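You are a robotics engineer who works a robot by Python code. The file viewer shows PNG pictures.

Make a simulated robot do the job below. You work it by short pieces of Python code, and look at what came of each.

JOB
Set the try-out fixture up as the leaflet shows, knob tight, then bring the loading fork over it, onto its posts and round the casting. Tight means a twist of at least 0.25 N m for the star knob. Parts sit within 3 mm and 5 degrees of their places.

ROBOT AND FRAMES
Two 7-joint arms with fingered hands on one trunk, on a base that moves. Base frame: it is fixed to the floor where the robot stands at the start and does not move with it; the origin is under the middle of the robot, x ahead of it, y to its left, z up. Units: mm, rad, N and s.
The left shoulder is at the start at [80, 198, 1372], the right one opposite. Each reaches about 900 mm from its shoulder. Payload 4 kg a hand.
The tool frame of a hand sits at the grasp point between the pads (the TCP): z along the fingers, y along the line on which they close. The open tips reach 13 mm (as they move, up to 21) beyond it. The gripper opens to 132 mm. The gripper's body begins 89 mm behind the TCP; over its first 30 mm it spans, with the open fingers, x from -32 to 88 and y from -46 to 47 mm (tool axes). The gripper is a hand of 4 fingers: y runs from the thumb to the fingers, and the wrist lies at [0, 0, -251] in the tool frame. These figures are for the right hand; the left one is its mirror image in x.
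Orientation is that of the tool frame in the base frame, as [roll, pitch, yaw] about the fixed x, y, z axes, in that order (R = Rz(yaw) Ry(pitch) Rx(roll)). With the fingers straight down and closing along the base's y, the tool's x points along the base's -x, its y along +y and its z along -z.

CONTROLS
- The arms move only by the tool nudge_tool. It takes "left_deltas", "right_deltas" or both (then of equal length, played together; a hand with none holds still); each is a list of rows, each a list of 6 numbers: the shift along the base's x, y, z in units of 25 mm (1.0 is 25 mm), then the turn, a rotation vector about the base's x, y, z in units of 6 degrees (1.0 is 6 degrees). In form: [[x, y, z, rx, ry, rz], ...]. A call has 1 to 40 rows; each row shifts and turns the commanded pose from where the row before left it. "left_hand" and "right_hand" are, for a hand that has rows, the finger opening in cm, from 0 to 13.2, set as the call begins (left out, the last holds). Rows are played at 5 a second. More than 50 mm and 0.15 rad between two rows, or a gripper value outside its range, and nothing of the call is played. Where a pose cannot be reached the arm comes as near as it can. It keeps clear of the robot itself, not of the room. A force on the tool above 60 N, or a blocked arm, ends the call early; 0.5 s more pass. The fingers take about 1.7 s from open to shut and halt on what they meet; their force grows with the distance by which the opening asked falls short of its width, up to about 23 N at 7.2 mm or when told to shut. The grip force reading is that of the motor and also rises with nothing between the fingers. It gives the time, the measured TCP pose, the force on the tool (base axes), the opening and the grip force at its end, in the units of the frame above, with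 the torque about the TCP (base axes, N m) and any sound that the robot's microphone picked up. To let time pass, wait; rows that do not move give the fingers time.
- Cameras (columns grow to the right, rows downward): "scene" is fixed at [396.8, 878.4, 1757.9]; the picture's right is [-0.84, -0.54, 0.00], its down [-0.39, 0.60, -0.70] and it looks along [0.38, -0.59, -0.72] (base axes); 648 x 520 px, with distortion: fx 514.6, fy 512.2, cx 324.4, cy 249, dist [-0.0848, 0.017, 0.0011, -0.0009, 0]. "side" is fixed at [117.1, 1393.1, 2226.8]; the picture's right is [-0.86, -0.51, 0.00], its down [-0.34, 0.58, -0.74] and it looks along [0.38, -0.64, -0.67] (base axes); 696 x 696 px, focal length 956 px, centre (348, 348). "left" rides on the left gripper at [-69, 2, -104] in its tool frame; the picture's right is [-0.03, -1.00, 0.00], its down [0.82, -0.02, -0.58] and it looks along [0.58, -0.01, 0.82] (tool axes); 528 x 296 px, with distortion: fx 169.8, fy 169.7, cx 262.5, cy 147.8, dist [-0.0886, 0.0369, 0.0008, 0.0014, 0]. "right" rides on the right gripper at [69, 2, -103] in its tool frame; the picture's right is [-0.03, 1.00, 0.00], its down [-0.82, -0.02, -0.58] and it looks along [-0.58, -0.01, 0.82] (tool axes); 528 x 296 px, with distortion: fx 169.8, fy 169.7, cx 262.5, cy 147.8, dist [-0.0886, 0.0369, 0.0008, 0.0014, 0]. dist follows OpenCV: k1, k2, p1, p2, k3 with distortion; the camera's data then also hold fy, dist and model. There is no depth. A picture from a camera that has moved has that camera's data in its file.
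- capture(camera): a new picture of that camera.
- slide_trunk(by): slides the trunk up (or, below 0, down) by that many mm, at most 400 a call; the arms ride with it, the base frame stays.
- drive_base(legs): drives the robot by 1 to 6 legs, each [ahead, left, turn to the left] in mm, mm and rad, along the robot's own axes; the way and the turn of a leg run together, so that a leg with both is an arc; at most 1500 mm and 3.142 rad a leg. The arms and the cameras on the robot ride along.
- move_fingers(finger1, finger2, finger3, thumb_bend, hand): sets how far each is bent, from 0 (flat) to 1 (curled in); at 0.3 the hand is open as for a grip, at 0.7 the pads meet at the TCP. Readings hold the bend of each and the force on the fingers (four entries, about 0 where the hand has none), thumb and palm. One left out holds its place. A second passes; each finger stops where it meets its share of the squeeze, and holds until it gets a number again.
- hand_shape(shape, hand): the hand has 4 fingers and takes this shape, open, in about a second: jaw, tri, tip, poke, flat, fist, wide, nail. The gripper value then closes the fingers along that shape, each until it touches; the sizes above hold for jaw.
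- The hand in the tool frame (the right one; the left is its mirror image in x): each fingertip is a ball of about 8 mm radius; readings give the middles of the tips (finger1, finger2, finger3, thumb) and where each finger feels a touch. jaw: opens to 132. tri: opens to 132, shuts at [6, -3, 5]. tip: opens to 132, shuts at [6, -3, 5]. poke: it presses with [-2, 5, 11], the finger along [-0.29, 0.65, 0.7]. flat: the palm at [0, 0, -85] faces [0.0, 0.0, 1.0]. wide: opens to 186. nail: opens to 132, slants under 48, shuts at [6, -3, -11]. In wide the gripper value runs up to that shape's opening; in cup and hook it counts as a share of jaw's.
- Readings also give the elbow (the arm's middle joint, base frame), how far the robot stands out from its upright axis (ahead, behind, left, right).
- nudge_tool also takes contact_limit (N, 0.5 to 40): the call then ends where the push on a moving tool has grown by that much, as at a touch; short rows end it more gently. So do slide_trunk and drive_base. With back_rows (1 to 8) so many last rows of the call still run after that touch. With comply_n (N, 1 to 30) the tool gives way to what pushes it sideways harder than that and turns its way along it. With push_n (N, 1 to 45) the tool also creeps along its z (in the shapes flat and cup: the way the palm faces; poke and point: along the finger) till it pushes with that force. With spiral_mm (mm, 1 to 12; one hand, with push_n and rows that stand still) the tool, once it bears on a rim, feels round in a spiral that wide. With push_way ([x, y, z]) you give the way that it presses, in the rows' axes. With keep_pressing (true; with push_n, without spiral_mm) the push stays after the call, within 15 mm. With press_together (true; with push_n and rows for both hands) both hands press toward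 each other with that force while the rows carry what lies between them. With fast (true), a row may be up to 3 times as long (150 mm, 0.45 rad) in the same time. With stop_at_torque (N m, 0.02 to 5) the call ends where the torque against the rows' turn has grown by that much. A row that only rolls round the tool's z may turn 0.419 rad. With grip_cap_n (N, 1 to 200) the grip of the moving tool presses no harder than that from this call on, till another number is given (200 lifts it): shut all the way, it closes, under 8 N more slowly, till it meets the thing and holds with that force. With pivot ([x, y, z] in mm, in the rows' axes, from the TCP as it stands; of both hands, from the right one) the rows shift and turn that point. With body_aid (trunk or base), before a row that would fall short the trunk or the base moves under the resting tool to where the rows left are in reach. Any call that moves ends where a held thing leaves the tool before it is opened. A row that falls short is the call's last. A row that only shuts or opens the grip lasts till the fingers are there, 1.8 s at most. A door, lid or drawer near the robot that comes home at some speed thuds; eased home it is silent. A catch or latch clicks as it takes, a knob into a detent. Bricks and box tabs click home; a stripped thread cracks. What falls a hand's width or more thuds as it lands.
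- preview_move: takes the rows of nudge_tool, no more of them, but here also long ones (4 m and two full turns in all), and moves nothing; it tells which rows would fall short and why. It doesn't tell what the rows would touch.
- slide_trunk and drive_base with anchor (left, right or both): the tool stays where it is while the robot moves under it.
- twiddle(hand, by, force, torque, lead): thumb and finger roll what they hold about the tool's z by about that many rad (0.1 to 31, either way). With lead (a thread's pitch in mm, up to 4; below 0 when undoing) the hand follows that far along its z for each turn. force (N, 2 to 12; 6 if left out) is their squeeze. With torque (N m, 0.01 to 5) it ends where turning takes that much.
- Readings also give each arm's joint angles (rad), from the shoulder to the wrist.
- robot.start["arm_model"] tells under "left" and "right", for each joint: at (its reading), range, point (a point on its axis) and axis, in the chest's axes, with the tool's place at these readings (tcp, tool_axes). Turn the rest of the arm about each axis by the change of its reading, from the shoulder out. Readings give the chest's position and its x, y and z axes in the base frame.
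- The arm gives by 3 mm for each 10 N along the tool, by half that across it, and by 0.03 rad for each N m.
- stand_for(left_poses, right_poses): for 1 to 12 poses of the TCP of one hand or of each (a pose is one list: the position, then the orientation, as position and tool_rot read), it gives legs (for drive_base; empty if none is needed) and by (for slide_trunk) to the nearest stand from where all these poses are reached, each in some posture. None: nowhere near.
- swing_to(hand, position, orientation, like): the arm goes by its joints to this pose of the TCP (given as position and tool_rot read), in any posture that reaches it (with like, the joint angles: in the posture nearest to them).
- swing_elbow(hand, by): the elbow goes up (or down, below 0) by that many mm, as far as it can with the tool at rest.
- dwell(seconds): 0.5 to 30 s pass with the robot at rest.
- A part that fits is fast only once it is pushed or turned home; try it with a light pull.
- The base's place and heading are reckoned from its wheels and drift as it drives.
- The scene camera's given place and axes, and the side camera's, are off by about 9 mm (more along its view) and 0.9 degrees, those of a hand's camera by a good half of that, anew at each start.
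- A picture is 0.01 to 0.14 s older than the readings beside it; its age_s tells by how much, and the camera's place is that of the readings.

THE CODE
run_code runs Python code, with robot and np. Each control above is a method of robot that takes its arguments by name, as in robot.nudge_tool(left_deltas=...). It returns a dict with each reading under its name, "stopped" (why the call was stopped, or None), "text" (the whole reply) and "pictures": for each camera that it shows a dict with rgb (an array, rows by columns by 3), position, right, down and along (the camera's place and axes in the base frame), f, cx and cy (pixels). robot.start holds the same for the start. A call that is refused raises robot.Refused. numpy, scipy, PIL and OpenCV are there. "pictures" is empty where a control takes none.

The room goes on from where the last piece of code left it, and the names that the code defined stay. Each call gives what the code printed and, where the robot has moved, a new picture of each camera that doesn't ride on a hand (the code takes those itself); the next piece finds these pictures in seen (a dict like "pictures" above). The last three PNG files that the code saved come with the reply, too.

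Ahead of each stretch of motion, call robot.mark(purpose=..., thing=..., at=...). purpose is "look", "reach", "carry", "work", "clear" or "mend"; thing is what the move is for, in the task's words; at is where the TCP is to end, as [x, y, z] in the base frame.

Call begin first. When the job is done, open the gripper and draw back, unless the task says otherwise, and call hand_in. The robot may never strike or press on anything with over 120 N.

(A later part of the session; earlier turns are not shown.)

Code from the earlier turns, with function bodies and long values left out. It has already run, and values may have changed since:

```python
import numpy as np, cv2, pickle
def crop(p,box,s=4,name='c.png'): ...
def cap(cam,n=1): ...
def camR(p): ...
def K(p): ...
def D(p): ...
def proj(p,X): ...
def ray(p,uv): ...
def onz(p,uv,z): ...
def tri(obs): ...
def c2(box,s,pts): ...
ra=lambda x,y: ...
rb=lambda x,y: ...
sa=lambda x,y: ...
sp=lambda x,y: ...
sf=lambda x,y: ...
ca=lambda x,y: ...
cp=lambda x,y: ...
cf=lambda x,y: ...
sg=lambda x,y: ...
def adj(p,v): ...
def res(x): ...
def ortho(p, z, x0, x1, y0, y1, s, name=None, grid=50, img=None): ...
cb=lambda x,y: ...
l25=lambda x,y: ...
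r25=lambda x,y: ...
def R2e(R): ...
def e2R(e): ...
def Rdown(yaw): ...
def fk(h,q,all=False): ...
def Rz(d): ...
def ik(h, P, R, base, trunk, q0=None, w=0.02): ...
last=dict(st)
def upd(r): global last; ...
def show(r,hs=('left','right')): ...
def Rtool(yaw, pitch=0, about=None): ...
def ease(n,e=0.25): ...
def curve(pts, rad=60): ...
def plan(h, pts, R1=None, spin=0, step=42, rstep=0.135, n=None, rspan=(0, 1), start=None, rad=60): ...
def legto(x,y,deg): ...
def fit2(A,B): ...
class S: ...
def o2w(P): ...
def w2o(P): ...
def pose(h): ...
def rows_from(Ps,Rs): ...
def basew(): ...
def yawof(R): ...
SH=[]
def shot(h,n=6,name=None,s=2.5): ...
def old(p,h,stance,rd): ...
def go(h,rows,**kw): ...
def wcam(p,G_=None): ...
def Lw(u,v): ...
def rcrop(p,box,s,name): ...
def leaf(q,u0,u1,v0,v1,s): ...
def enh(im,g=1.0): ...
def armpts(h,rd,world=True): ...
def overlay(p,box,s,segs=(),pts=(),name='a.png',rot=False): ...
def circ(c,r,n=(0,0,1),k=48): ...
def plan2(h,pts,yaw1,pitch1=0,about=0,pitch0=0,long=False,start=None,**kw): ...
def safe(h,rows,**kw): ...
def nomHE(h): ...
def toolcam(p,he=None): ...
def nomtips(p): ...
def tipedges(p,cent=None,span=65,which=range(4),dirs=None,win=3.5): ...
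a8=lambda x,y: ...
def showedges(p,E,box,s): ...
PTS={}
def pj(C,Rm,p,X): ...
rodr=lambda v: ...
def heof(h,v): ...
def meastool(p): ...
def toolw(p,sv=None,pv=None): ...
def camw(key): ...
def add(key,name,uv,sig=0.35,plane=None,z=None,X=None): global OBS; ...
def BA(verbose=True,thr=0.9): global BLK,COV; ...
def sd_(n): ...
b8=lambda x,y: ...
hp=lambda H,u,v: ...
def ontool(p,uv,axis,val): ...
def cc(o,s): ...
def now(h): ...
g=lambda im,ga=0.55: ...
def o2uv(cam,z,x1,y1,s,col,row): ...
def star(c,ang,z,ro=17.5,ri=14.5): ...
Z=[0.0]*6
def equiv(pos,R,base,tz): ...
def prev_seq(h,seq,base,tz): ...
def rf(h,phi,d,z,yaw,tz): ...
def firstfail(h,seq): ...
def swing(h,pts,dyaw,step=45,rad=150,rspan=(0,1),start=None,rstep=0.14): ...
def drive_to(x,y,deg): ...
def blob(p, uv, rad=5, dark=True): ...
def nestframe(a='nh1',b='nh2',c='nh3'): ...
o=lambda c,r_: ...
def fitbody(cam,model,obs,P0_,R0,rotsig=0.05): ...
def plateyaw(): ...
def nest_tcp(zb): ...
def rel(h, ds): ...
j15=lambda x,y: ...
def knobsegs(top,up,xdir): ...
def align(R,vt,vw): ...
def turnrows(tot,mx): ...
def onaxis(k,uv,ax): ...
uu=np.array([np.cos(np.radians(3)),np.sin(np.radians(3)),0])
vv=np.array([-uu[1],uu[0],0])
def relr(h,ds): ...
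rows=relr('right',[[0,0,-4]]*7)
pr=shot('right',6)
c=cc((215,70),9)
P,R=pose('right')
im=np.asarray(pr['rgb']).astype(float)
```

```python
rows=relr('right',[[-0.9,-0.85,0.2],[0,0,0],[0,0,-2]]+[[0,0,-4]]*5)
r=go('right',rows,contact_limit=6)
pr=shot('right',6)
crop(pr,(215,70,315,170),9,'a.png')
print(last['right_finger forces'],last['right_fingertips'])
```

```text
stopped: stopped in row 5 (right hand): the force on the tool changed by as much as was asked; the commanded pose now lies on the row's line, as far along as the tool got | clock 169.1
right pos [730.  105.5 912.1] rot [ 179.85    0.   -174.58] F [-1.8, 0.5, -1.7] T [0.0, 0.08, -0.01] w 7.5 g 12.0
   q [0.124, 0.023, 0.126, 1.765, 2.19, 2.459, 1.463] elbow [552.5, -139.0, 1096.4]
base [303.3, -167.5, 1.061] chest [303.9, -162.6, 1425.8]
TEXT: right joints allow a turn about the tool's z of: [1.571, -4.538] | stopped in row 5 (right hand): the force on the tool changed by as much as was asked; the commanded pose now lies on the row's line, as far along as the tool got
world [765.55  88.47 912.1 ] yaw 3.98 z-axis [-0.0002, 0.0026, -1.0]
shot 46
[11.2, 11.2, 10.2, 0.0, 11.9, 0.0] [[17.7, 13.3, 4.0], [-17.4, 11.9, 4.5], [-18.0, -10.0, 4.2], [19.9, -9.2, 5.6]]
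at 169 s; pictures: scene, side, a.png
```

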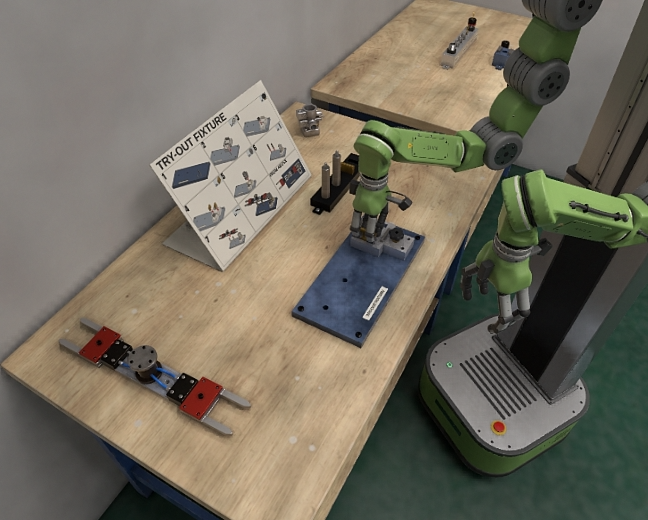

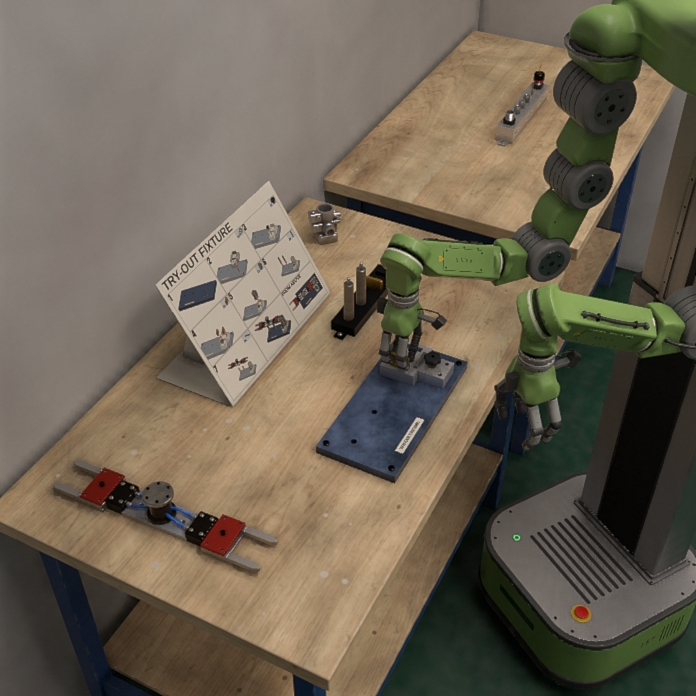

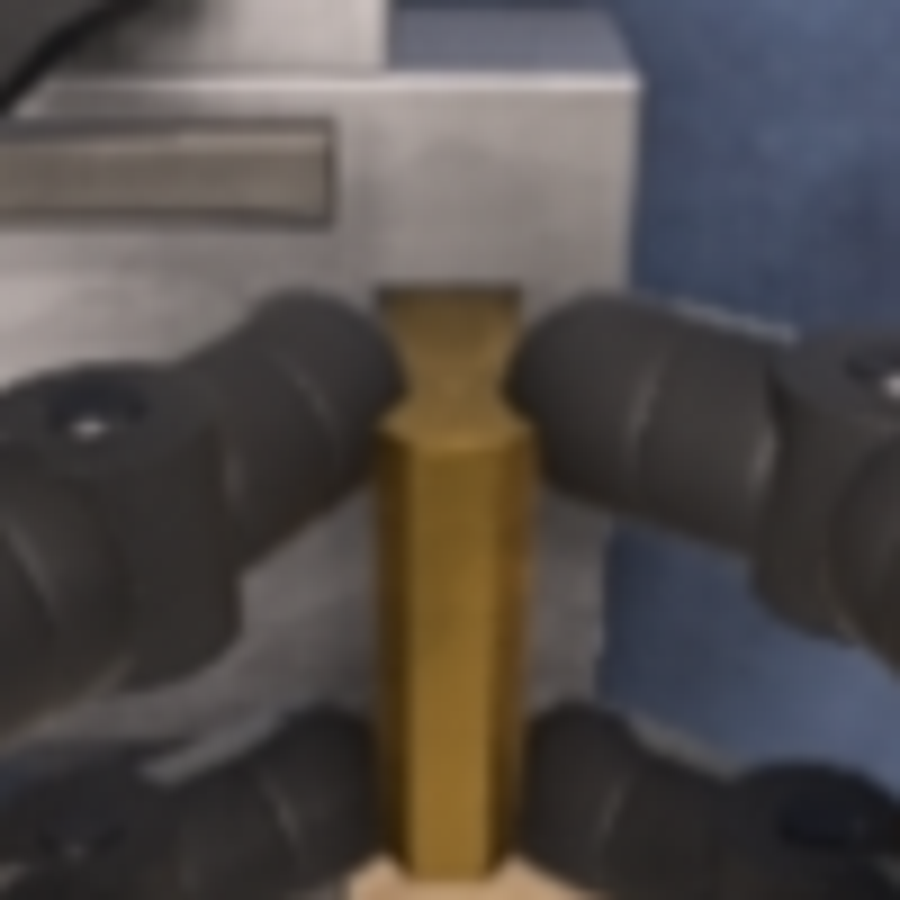

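```python
r=go('right',[Z]*10,push_n=9,spiral_mm=2)
print(r['text'][-900:] if False else '')
pr=shot('right',6)
crop(pr,(215,70,315,170),9,'a.png')
print(last['right_finger forces'],last['right_fingertips'],last['right_mean force'])
```

```text
stopped: None | clock 186.5
right pos [729.7 104.  902.1] rot [ 179.85    0.11 -174.69] F [1.0, -3.4, 11.4] T [-0.21, 0.17, 0.0] w 7.0 g 12.2
   q [0.122, 0.026, 0.108, 1.74, 2.243, 2.386, 1.517] elbow [551.3, -142.3, 1096.3]
base [303.4, -167.6, 1.061] chest [303.4, -165.5, 1425.2]
TEXT: right joints allow a turn about the tool's z of: [1.396, -4.538] | the right tool went since the first touch: [-0.6, -0.8, 0.2]
world [765.21  86.98 902.1 ] yaw 3.87 z-axis [0.0018, 0.0027, -1.0]

shot 47
[12.0, 10.6, 10.9, 0.0, 22.5, 0.1] [[17.7, 13.3, 4.0], [-17.4, 11.9, 4.5], [-18.5, -10.1, 5.8], [19.4, -10.0, 4.6]] [-0.78, -0.69, 3.73]
at 187 s; pictures: scene, side, a.png
```

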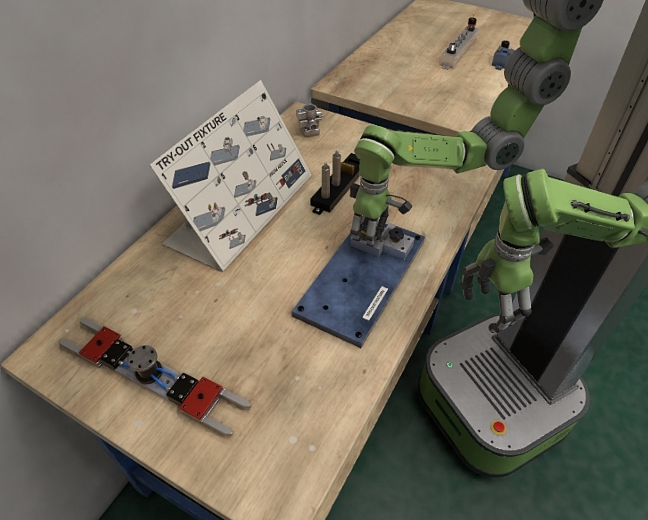

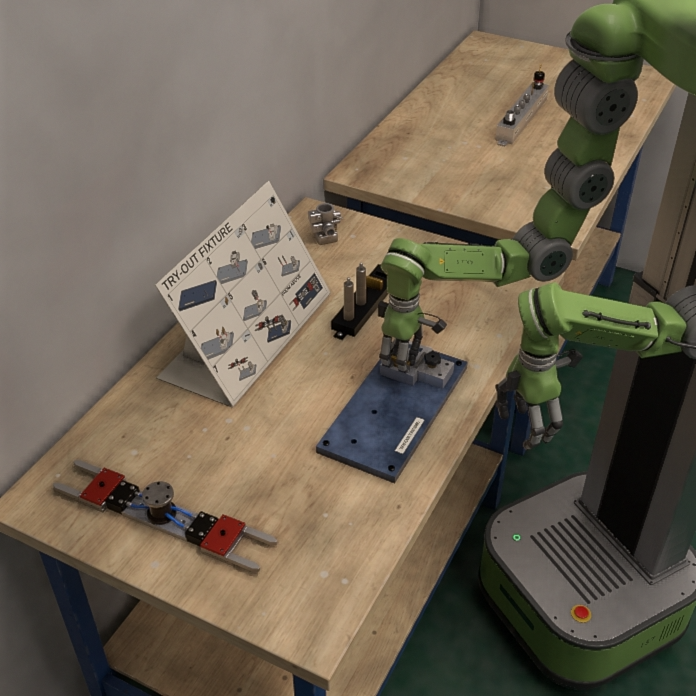

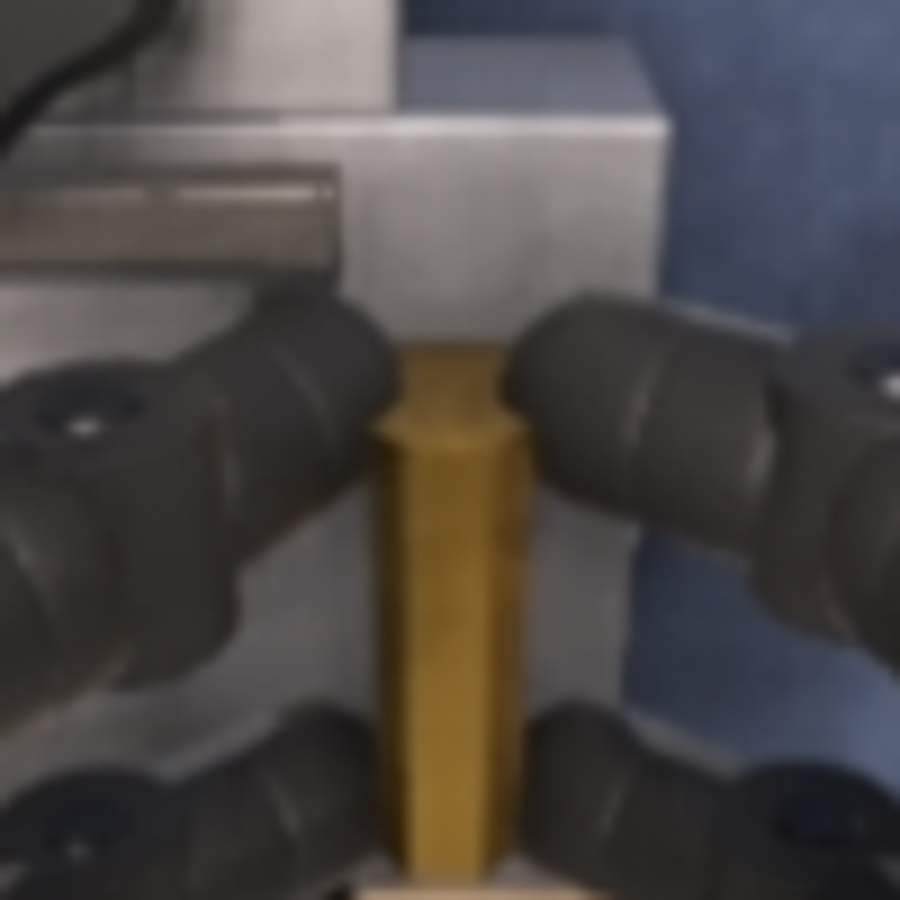

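```python
print(r['text'])
c=cc((215,70),9)
for zz in (13,14,15): print(zz,ontool(pr,[c(450,343),c(668,118)],2,zz))
crop(cap('side',6),(370,325,440,390),13,'b.png')
```

```text
clock: 186.5
left_position: [400.6, 259.6, 1032.3]
left_tool_rot: [-3.14, -0.002, 0.983]
left_contact_force: [0.6, -0.3, 0.8]
left_mean force: [0.01, -0.02, 0.01]
left_ft_torque: [0.0, 0.03, -0.03]
left_grip_width: 60.9
left_grasp_force: 0.1
left_shape: tip
left_bend: [0.52, 0.52, 0.52, 0.52]
left_finger forces: [0.0, 0.0, 0.0, 0.0, 0.0, 0.0]
left_fingertips: [[-17.9, 38.0, 4.9], [17.5, 37.7, 5.2], [17.8, -37.8, 6.0], [-18.0, -38.6, 5.3]]
left_joint angles: [-0.222, -0.578, 1.358, 1.21, 2.047, 2.635, 0.621]
left_elbow: [205.5, 39.9, 1191.2]
right_position: [729.7, 104.0, 902.1]
right_tool_rot: [3.139, 0.002, -3.049]
right_contact_force: [1.0, -3.4, 11.4]
right_mean force: [-0.78, -0.69, 3.73]
right_ft_torque: [-0.21, 0.17, 0.0]
right_grip_width: 7.0
right_grasp_force: 12.2
right_shape: jaw
right_bend: [0.68, 0.68, 0.69, 0.69]
right_finger forces: [12.0, 10.6, 10.9, 0.0, 22.5, 0.1]
right_fingertips: [[17.7, 13.3, 4.0], [-17.4, 11.9, 4.5], [-18.5, -10.1, 5.8], [19.4, -10.0, 4.6]]
right_touch: [[19.3, 7.8, 3.4], [-18.6, 7.0, 5.2], [-19.2, -4.7, 4.5], [17.9, -8.1, 9.3]]
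right_joint angles: [0.122, 0.026, 0.108, 1.74, 2.243, 2.386, 1.517]
right_elbow: [551.3, -142.3, 1096.3]
right joints allow a turn about the tool's z of: [1.396, -4.538]
the right tool went since the first touch: [-0.6, -0.8, 0.2]
trunk travel left (down, up): [-835.0, 5.0]
robot x, y, heading: [303.4, -167.6, 1.061]
stands out: [504.0, 275.0, 282.0, 300.0]
chest position: [303.4, -165.5, 1425.2]
chest axes: [[0.487, 0.8734, -0.0002], [-0.8734, 0.487, -0.0001], [0.0, 0.0002, 1.0]]
13 [[19.79  1.46 13.  ]
 [36.71 17.33 13.  ]]
14 [[19.39  1.46 14.  ]
 [36.46 17.46 14.  ]]
15 [[18.99  1.45 15.  ]
 [36.21 17.6  15.  ]]
at 187 s; pictures: b.png
```

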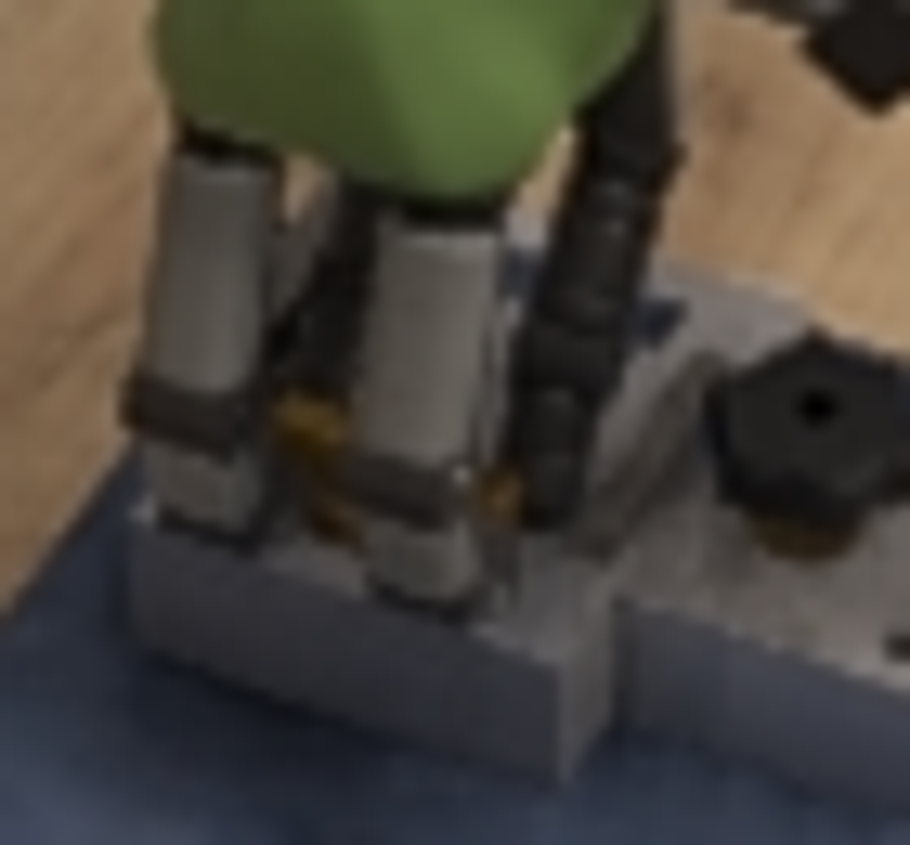

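```python
for k,pts_ in [(41,[(942,350),(1002,365),(1000,390),(1127,660),(812,280),(330,385),(187,690)]),(42,[(910,347),(968,360),(965,390),(1108,650),(785,277),(377,375),(212,660)])]:
    p=SH[k]
    for xx in (27,30):
        print(k,xx,ontool(p,[l25(*u) for u in pts_],0,xx).round(1).tolist())
    print('inner edges',[ontool(p,[l25(*u)],0,7).round(1).tolist() for u in [(870,470),(870,600)]])
```

```text
41 27 [[27.0, 48.4, -41.0], [27.0, 55.8, -45.5], [27.0, 51.2, -52.0], [27.0, 37.9, -86.1], [27.0, 34.8, -11.8], [27.0, -51.1, -48.9], [27.0, -35.4, -88.3]]
41 30 [[30.0, 44.7, -45.6], [30.0, 51.5, -49.8], [30.0, 47.3, -55.7], [30.0, 35.1, -87.2], [30.0, 32.2, -18.8], [30.0, -46.9, -53.0], [30.0, -32.5, -89.2]]
inner edges [[[7.0, 38.3, -49.1]], [[7.0, 29.3, -72.1]]]
42 27 [[27.0, 43.4, -40.0], [27.0, 51.1, -44.0], [27.0, 45.9, -51.9], [27.0, 37.2, -85.5], [27.0, 29.2, -10.0], [27.0, -44.6, -46.3], [27.0, -35.5, -86.5]]
42 30 [[30.0, 40.1, -44.7], [30.0, 47.2, -48.4], [30.0, 42.4, -55.6], [30.0, 34.4, -86.7], [30.0, 27.1, -17.1], [30.0, -40.9, -50.6], [30.0, -32.5, -87.5]]
inner edges [[[7.0, 38.3, -49.1]], [[7.0, 29.3, -72.1]]]
at 187 s; pictures: none, as the robot has not moved
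```

```python
P0,R0=pose('right')
robot.mark(purpose='clear',thing='brass jaw',at=list(map(float,w2o(P0+[0,0,40]))))
r=go('right',rel('right',[[0,0.5,2.5],[0,0,0],[0,0,0],[0,0,1]]),right_hand=2.1)
P0,R0=pose('right')
J1=(PTS['J1n']+PTS['J1f'])/2
up=rel('right',[[0,0,6],[0,0,12],[0,0,14]])
pts=[np.array([815,-50,952.]),np.array([880,-165,945.]),np.array([J1[0],-155,927.])]
rows=up+plan('right',pts,R1=Rdown(3.0),start=(P0+[0,0,32],R0),step=40,rad=50)
print(np.round(np.array(rows)[:,:3]*25,1))
robot.mark(purpose='reach',thing='second brass jaw',at=list(map(float,w2o(np.array([J1[0],J1[1]-2.5,886.])))))
r=safe('right',rows)
pr=shot('right',8,'a.png')
crop(pr,(205,45,365,185),6,'b.png')
```

```text
stopped: None | clock 187.8
right pos [730.7 105.1 901.3] rot [ 179.91    0.11 -174.52] F [0.4, 0.4, 2.3] T [-0.04, -0.04, 0.02] w 26.3 g 4.7
   q [0.12, 0.023, 0.112, 1.744, 2.238, 2.391, 1.515] elbow [550.5, -140.1, 1094.8]
base [303.3, -167.5, 1.061] chest [304.0, -163.9, 1426.1]
TEXT: right joints allow a turn about the tool's z of: [1.396, -4.538]
world [766.24  88.05 901.3 ] yaw 4.04 z-axis [0.0019, 0.0017, -1.0]
[[  0.    0.    6. ]
 [  0.    0.   12. ]
 [  0.    0.   14. ]
 [  4.5 -11.9   1.6]
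 [  9.5 -24.9   3.4]
 [ 13.6 -35.8   4.9]
 [ 14.  -35.7   4.6]
 [ 16.1 -35.    2.2]
 [ 18.5 -33.8  -0.5]
 [ 19.9 -33.   -2. ]
 [ 27.3 -26.3  -4.1]
 [ 36.6  -7.3  -7.5]
 [ 25.9   3.6  -5.9]
 [ 12.3   1.9  -2.8]]
14 rows
stopped: stopped in row 2 (right hand): the held thing left the tool; the commanded pose is now the measured one | clock 188.6
right pos [728.9 105.2 904.8] rot [ 179.91    0.11 -174.52] F [-1.0, -0.9, -0.1] T [0.02, -0.02, -0.04] w 20.2 g 0.1
   q [0.119, 0.024, 0.119, 1.766, 2.194, 2.452, 1.471] elbow [551.2, -143.6, 1092.9]
base [303.3, -167.5, 1.061] chest [304.0, -164.1, 1419.0]
TEXT: right joints allow a turn about the tool's z of: [1.571, -4.538] | stopped in row 2 (right hand): the held thing left the tool; the commanded pose is now the measured one
world [764.44  88.2  904.8 ] yaw 4.04 z-axis [0.0019, 0.0017, -1.0]
shot 48
at 189 s; pictures: scene, side, a.png, b.png
```

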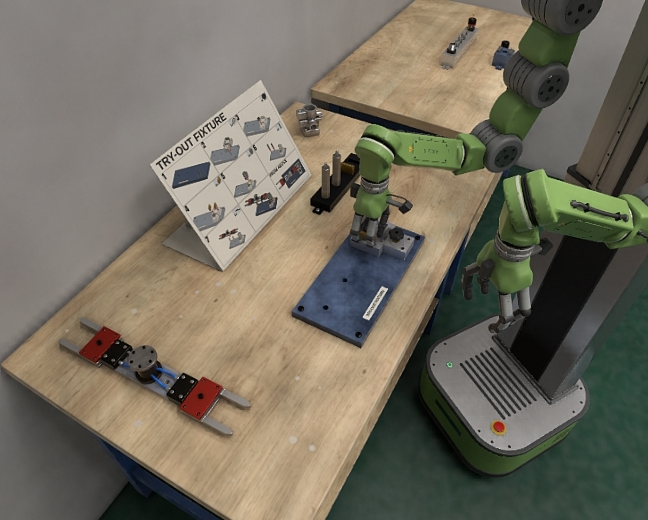

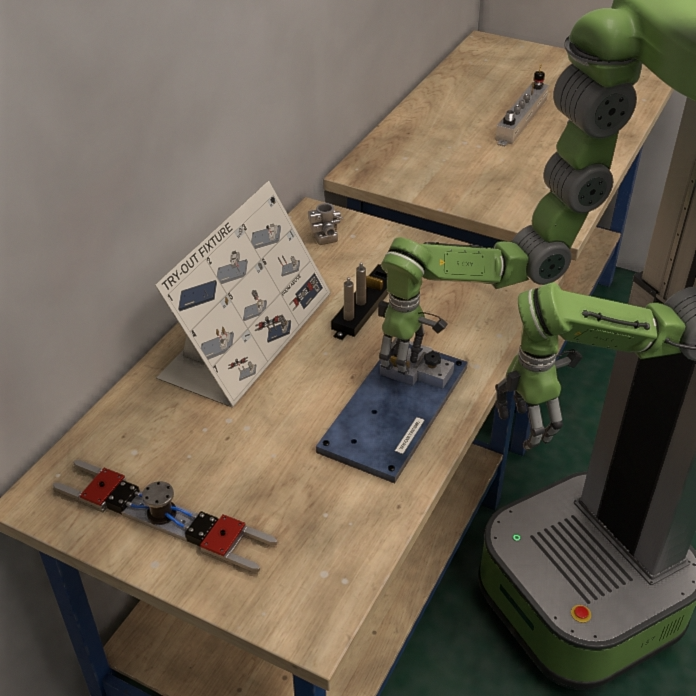

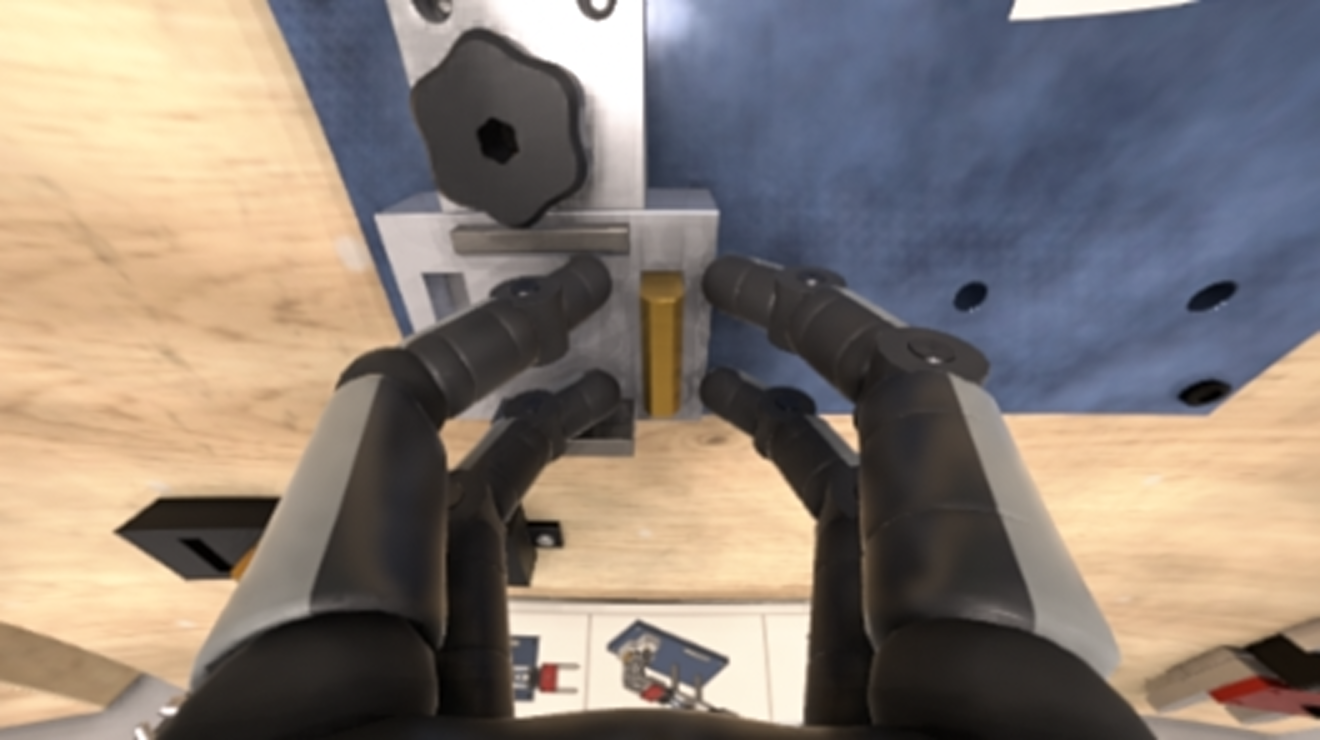

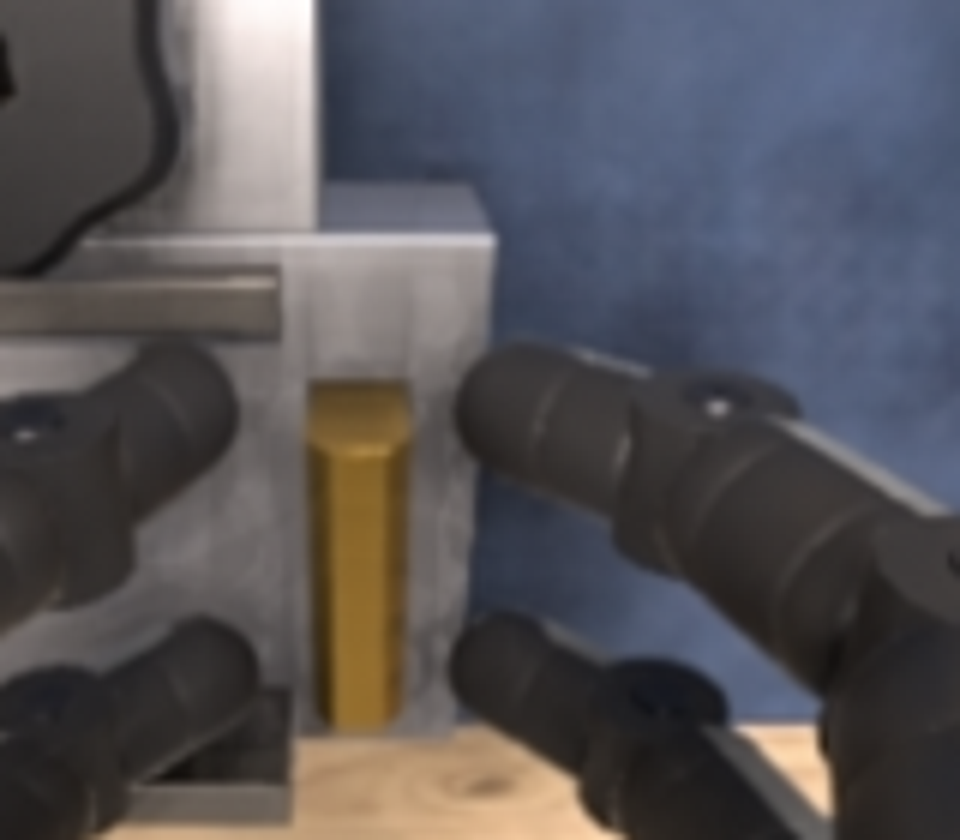

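```python
k=48; c=cc((205,45),6)
add(k,'PnsB3',c(411,381),0.5); add(k,'PnsB2',c(309,381),0.5); add(k,'Pnw2',c(497,235)); add(k,'Pnw3',c(453,737),0.6)
add(k,'Pnw1',l25(375,214),0.5); add(k,'PnsA2',l25(421,273),0.5); add(k,'PnsA3',l25(463,273),0.5)
for n_,uv,dk in [('hA',(970,296),True),('hB',(1211,296),True)]:
    b=blob(pr,l25(*uv),11,True); print(n_,b,l25(*uv)); add(k,n_,b,0.4)
add(k,'pc1',l25(1207,415),0.6)
BA(False)
P,R=now('right'); print(P,yawof(R))
cw=camw(48)
O=np.array([*PTS['Pnh3'][:2],0])
def nuv(X): return np.array([(X-O)@uu,(X-O)@vv,X[2]]).round(1)
for zz in (902,903,904,905,906): print(zz,nuv(onz(cw,c(358,456),zz)),nuv(onz(cw,c(360,730),zz)))
print(nuv(PTS['PnsB2']),nuv(PTS['PnsB4']))
for zz in (905.5,): print('back rib',[nuv(onz(cw,c(*u),zz)) for u in [(290,787),(290,822)]],nuv(onz(cw,c(291,690),887.4)))
```

```text
hA [387.78 117.99] (387.7, 118.1)
hB [484.45 117.99] (484.1, 118.1)
[764.94  87.47 904.87] 4.056676264992149
Traceback (most recent call last):
  File "code99", line 12, in <module>
    for zz in (902,903,904,905,906): print(zz,nuv(onz(cw,c(358,456),zz)),nuv(onz(cw,c(360,730),zz)))
                                              ~~~^^^^^^^^^^^^^^^^^^^^^^^
  File "code99", line 11, in nuv
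    def nuv(X): return np.array([(X-O)@uu,(X-O)@vv,X[2]]).round(1)
                                                   ~^^^
IndexError: index 2 is out of bounds for axis 0 with size 1
at 189 s; pictures: none, as the robot has not moved
```

```python
def nuv(X):
    X=np.asarray(X,float).reshape(-1,3)
    o=np.stack([(X-O)@uu,(X-O)@vv,X[:,2]],1).round(1)
    return o[0] if len(o)==1 else o
for zz in (902,903,904,905,906): print(zz,nuv(onz(cw,c(358,456),zz)),nuv(onz(cw,c(360,730),zz)))
print(nuv(PTS['PnsB2']),nuv(PTS['PnsB4']))
for zz in (905.5,): print('back rib',[nuv(onz(cw,c(*u),zz)) for u in [(290,787),(290,822)]],nuv(onz(cw,c(291,690),887.4)))
print('front rib',[nuv(onz(cw,c(*u),893.5)) for u in [(278,280),(278,338)]],nuv(onz(cw,c(280,266),887.4)))
```

```text
902 [ 40.6  32.5 902. ] [ 80.8  32.9 902. ]
903 [ 40.1  32.5 903. ] [ 80.   32.9 903. ]
904 [ 39.6  32.5 904. ] [ 79.1  32.9 904. ]
905 [ 39.1  32.5 905. ] [ 78.2  32.9 905. ]
906 [ 38.6  32.5 906. ] [ 77.3  32.9 906. ]
[ 37.6  26.7 887.4] [ 78.2  39.2 887.4]
back rib [array([ 88. ,  23.5, 905.5]), array([ 94.8,  23.3, 905.5])] [ 85.9  22.8 887.4]
front rib [array([ 23.5,  23.8, 893.5]), array([ 30.1,  23.5, 893.5])] [ 23.7  23.6 887.4]
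at 189 s; pictures: none, as the robot has not moved
```

```python
P0,R0=pose('right')
up=rel('right',[[0,0,8],[0,0,12],[0,0,12]])
pts=[np.array([815,-50,952.]),np.array([880,-165,945.]),np.array([J1[0],-154,927.])]
rows=up+plan('right',pts,R1=Rdown(3.0),start=(P0+[0,0,32],R0),step=40,rad=50)
r=safe('right',rows)
pr=shot('right',8,'a.png')
crop(pr,(205,45,365,185),6,'b.png')
```

```text
14 rows
stopped: None | clock 192.5
right pos [ 930.3 -132.9  925.8] rot [ 179.74    0.11 -175.5 ] F [0.8, -1.2, -0.2] T [-0.01, -0.04, -0.04] w 20.3 g 0.2
   q [0.925, 0.12, 0.26, 1.51, 2.224, 2.416, 0.71] elbow [626.7, -176.0, 1118.9]
base [303.3, -167.5, 1.061] chest [305.7, -163.9, 1424.5]
TEXT: right joints allow a turn about the tool's z of: [2.269, -3.84]
world [ 959.9  -154.88  925.8 ] yaw 3.07 z-axis [0.0018, 0.0047, -1.0]
shot 49
at 192 s; pictures: scene, side, a.png, b.png
```

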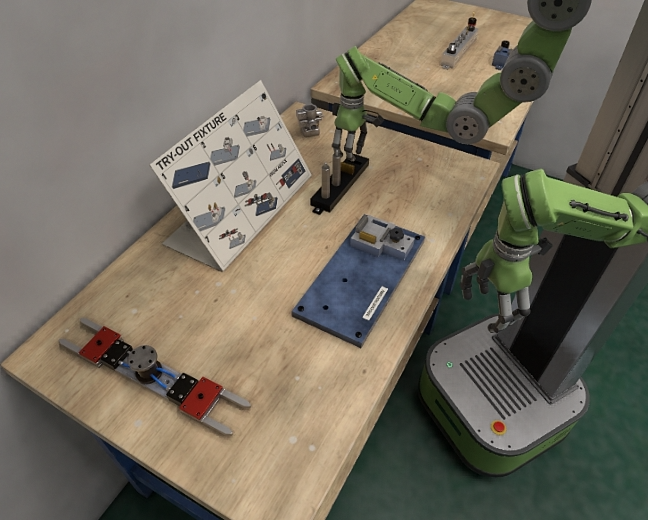

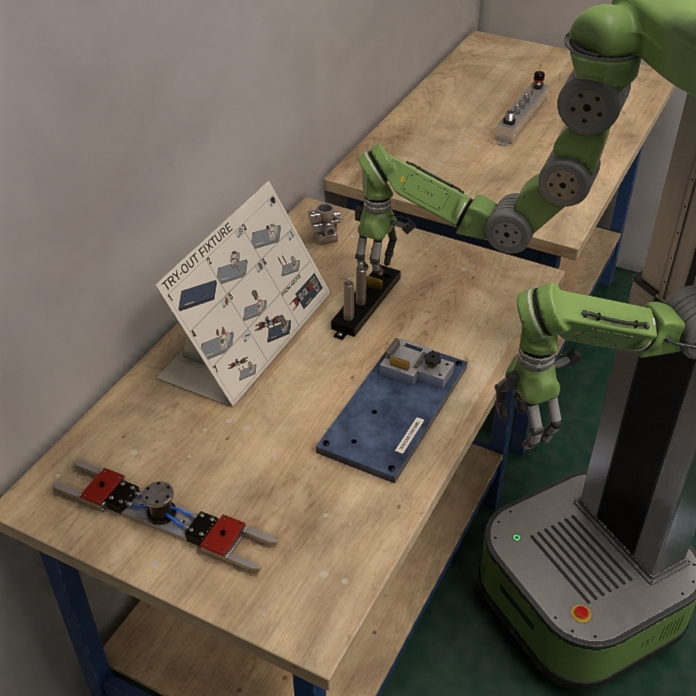

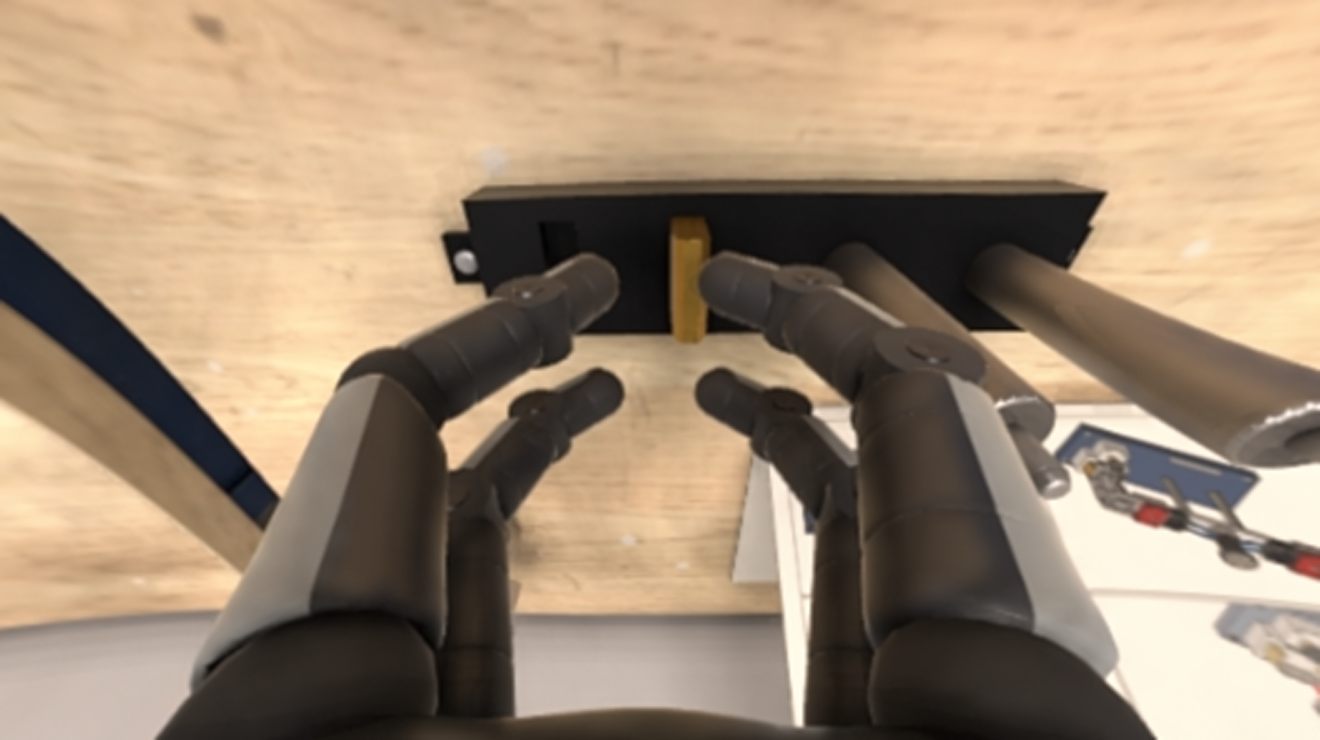

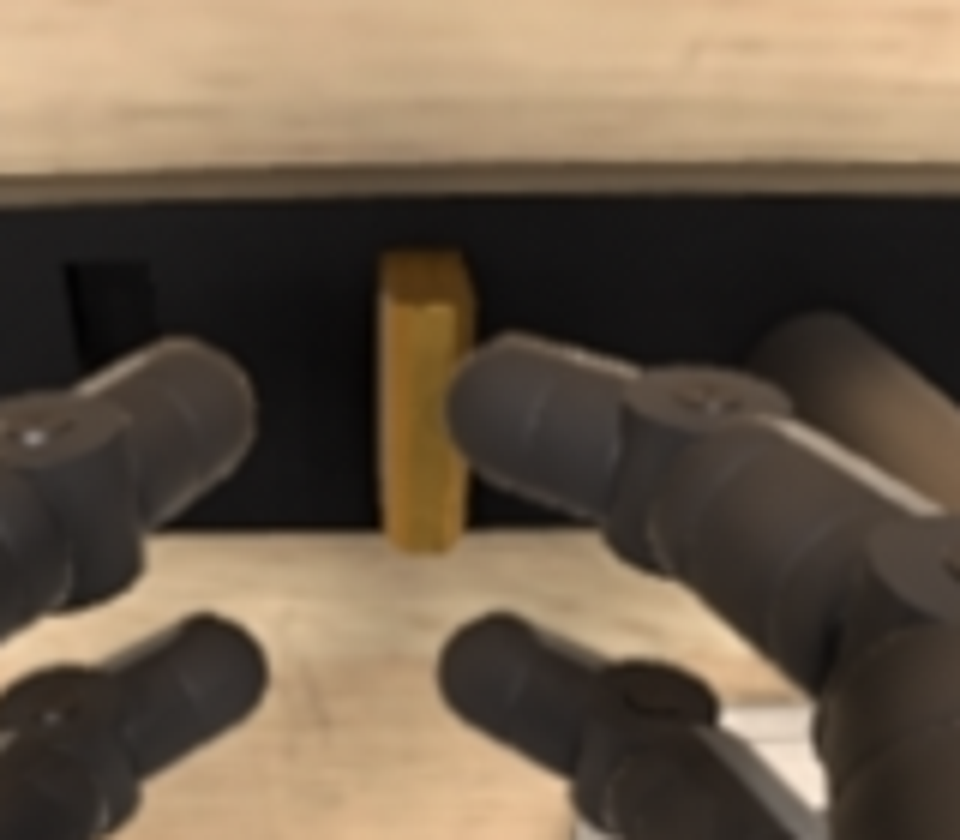

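```python
k=49; c=cc((205,45),6)
add(k,'J1n',c(435,304),0.5); add(k,'J1f',c(432,551),0.5); add(k,'rk1',l25(462,201),0.5); add(k,'rk2',l25(1107,192),0.5)
add(k,'post2',l25(1056,486),0.7); add(k,'s18',l25(495,160),0.7); add(k,'s14',l25(1196,248),0.7)
BA(True)
P,R=now('right'); print(P,yawof(R),pose('right')[0])
for n_ in ['J1n','J1f','post2','post1']: print(n_,PTS[n_].round(1),(R.T@(PTS[n_]-P)).round(1))
print(ontool(pr,[c(435,304),c(432,551)],2,P[2]-887.7))
```

```text
it 3 cost 332.0 nobs 380 tip r,dz [ 8.33 -0.1 ]
left [ 6.24 -1.99  5.58] [-0.62 -0.32  0.16] sd [0.29 0.2  0.45] [0.06 0.09 0.06]
right [-4.5  -0.35  3.12] [ 0.54  0.17 -0.31] sd [0.29 0.24 0.48] [0.06 0.07 0.06]
stance [33.    1.46 -1.45] planes {'t': 839.8, 'n': 867.7, 'p': 859.7, 'b': 861.1, 'L': 1104.6, 'f': 911.9, 'r': 868.8, 'o': 973.0, 'red': 863.4, 'knz': 865.4, 'pn': 887.5, 'rk': 864.2, 'jt': 887.6}
outliers [(6, 'r1d', [0.9, -0.3]), (7, 'r1d', [-1.1, -0.5]), (8, 'kn2', [1.0, -1.3]), (14, 'L3', [-1.0, -1.3]), (15, 'J1n', [-0.5, -1.1]), (20, 'Pnw1', [-0.9, -0.2]), (20, 'Pnw4', [0.9, -0.8]), (43, 'pc1', [-0.8, 0.5])]
[ 959.55 -154.73  925.36] 3.099359240757897 [ 959.65 -154.88  925.8 ]
J1n [ 938.6 -144.4  887.6] [20.4 11.3 37.7]
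J1f [ 978.1 -141.8  887.7] [-19.1  11.7  37.8]
post2 [955.7 -77.  973. ] [ -0.4  78.  -47.3]
post1 [952.4 -17.7 973. ] [ -0.3 137.4 -47. ]
[[ 20.52  11.66  37.66]
 [-18.91  12.26  37.66]]
at 192 s; pictures: none, as the robot has not moved
```

```python
d=-0.4*uu+9.3*vv
r=go('right',relr('right',[[d[0]*.6,d[1]*.6,-5,0.3],[d[0]*.4,d[1]*.4,-6,0.2],[0,0,-5]]+[[0,0,-5]]*5),contact_limit=3.5)
pr=shot('right',6,'a.png')
crop(pr,(205,65,325,205),7,'b.png')
```

```text
stopped: None | clock 194.8
right pos [ 927.  -124.   884.4] rot [ 179.85    0.   -175.04] F [0.4, -0.6, -0.4] T [-0.01, -0.04, -0.03] w 20.3 g 0.0
   q [0.902, 0.15, 0.164, 1.461, 2.356, 2.218, 0.859] elbow [625.6, -174.6, 1112.7]
base [303.3, -167.5, 1.061] chest [305.6, -163.9, 1424.5]
TEXT: right joints allow a turn about the tool's z of: [2.094, -3.84]
world [ 956.57 -145.9   884.4 ] yaw 3.51 z-axis [-0.0002, 0.0026, -1.0]
shot 50
at 195 s; pictures: scene, side, a.png, b.png
```

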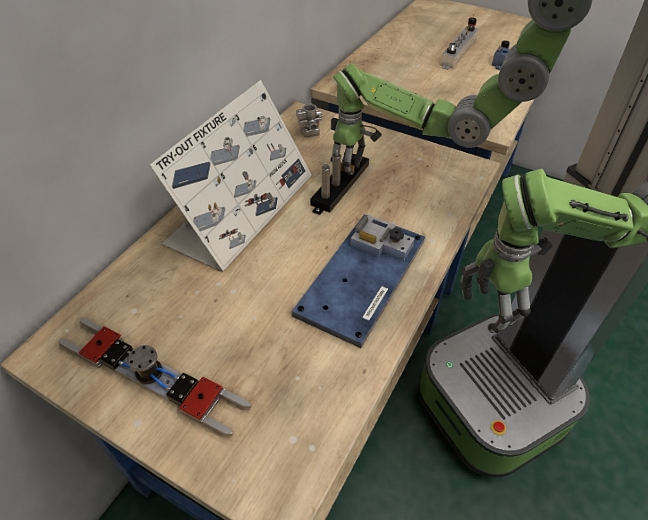

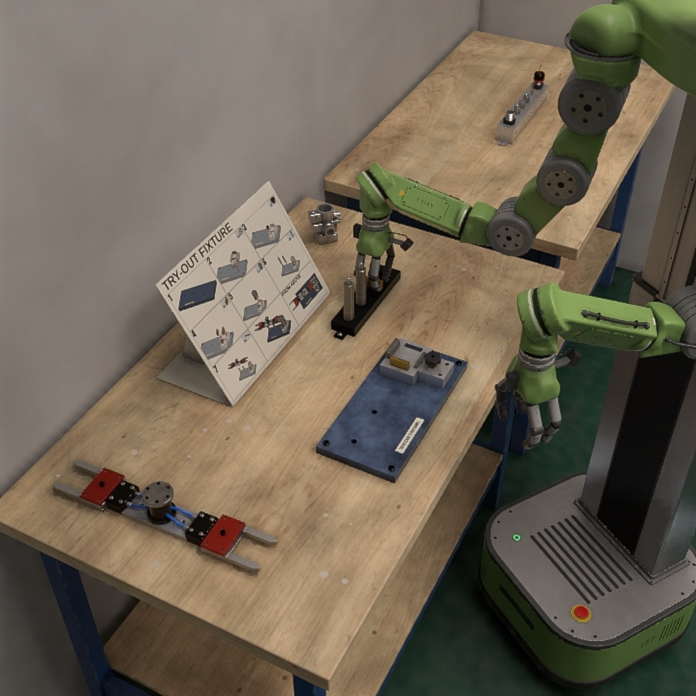

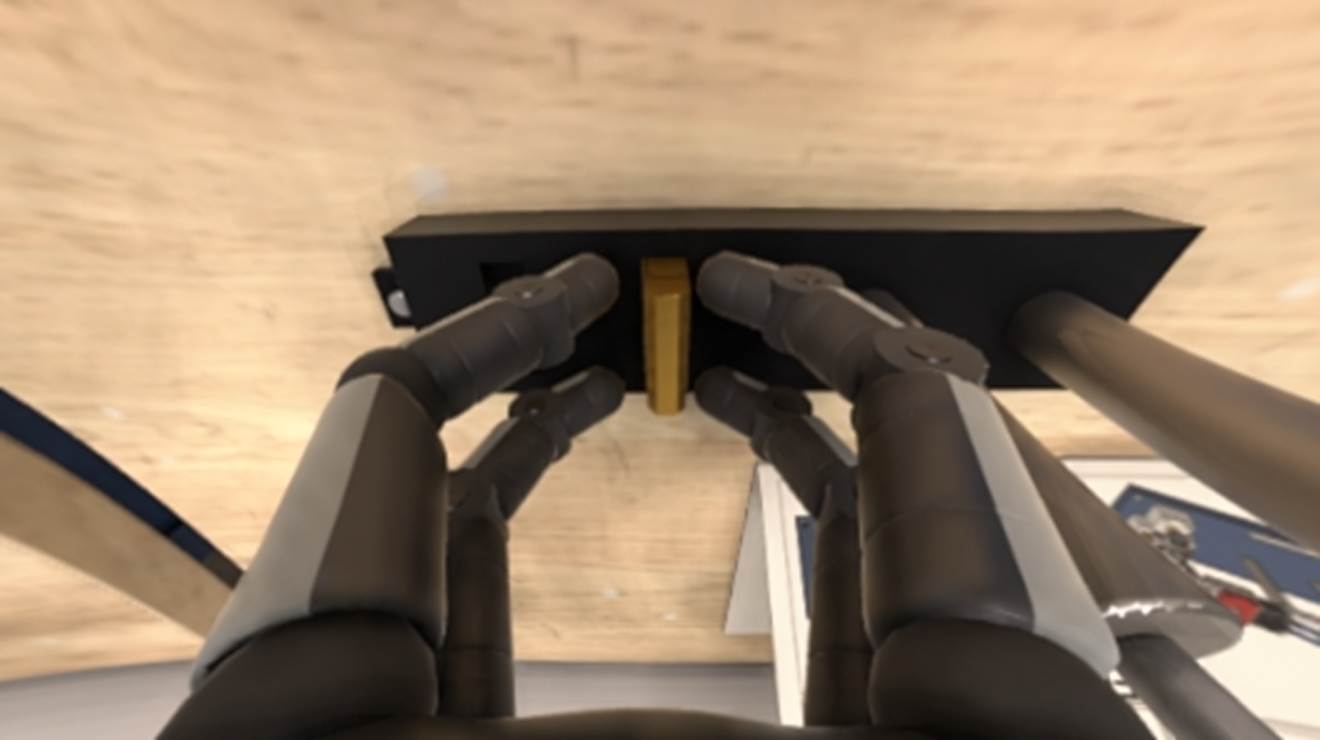

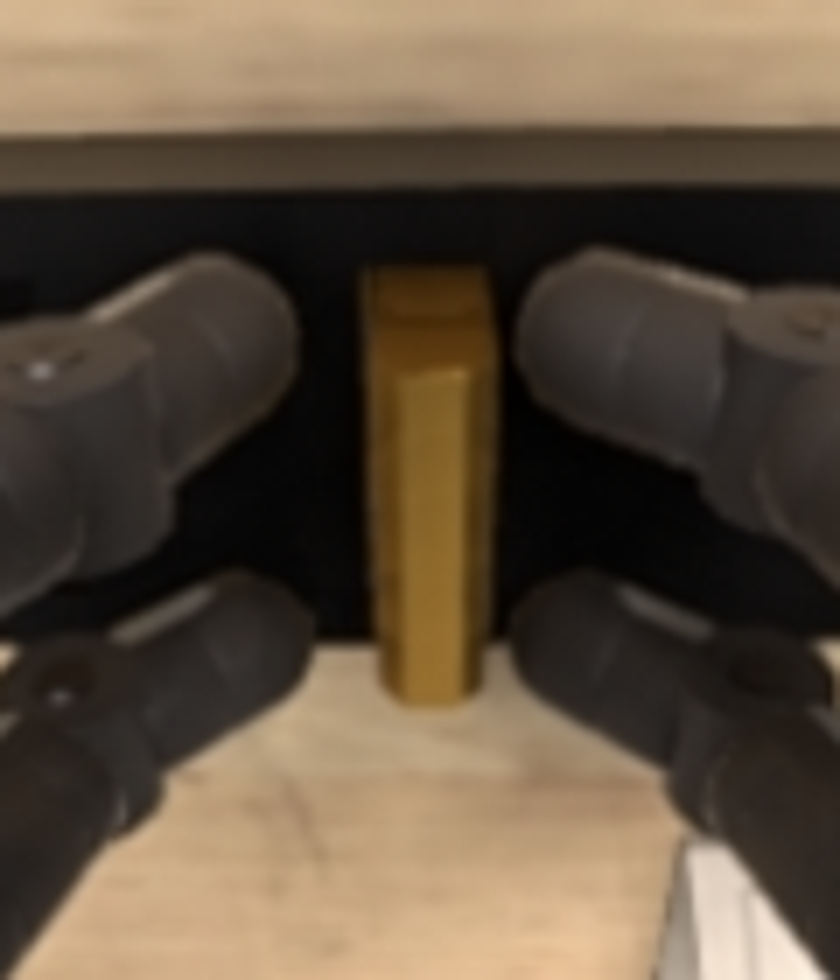

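```python
c=cc((205,65),7)
print(ontool(pr,[c(433,376),c(432,709)],2,-3.3))
k=50
add(k,'J1n',c(433,376),0.5); add(k,'J1f',c(432,709),0.5); add(k,'rk1',l25(383,237),0.5); add(k,'rk2',l25(1206,227),0.6)
r=go('right',[Z]*6,right_hand=0,grip_cap_n=12)
print(last['right_finger forces'],last['right_fingertips'],last['right_touch'])
pr=shot('right',6)
crop(pr,(205,65,325,205),7,'b.png')
```

```text
[[ 19.32   2.55  -3.3 ]
 [-19.65   2.17  -3.3 ]]
stopped: None | clock 197.5
right pos [ 926.6 -124.   884.6] rot [ 179.74    0.   -175.04] F [1.2, 2.6, -0.6] T [0.05, 0.0, -0.01] w 7.9 g 11.7
   q [0.902, 0.147, 0.166, 1.464, 2.358, 2.218, 0.857] elbow [623.2, -172.4, 1112.2]
base [303.3, -167.5, 1.061] chest [305.8, -163.6, 1424.5]
TEXT: right joints allow a turn about the tool's z of: [2.094, -3.84]
world [ 956.17 -145.89  884.6 ] yaw 3.51 z-axis [-0.0003, 0.0046, -1.0]
[12.0, 11.3, 11.3, 0.0, 10.1, 0.0] [[18.1, 12.4, 4.7], [-18.4, 12.1, 5.9], [-18.4, -10.4, 5.5], [19.0, -11.6, 4.9]] [[17.5, 7.1, 5.5], [-18.5, 7.1, 5.1], [-18.3, -5.2, 4.8], [18.8, -5.3, 5.1]]
shot 51
at 197 s; pictures: scene, side, b.png
```

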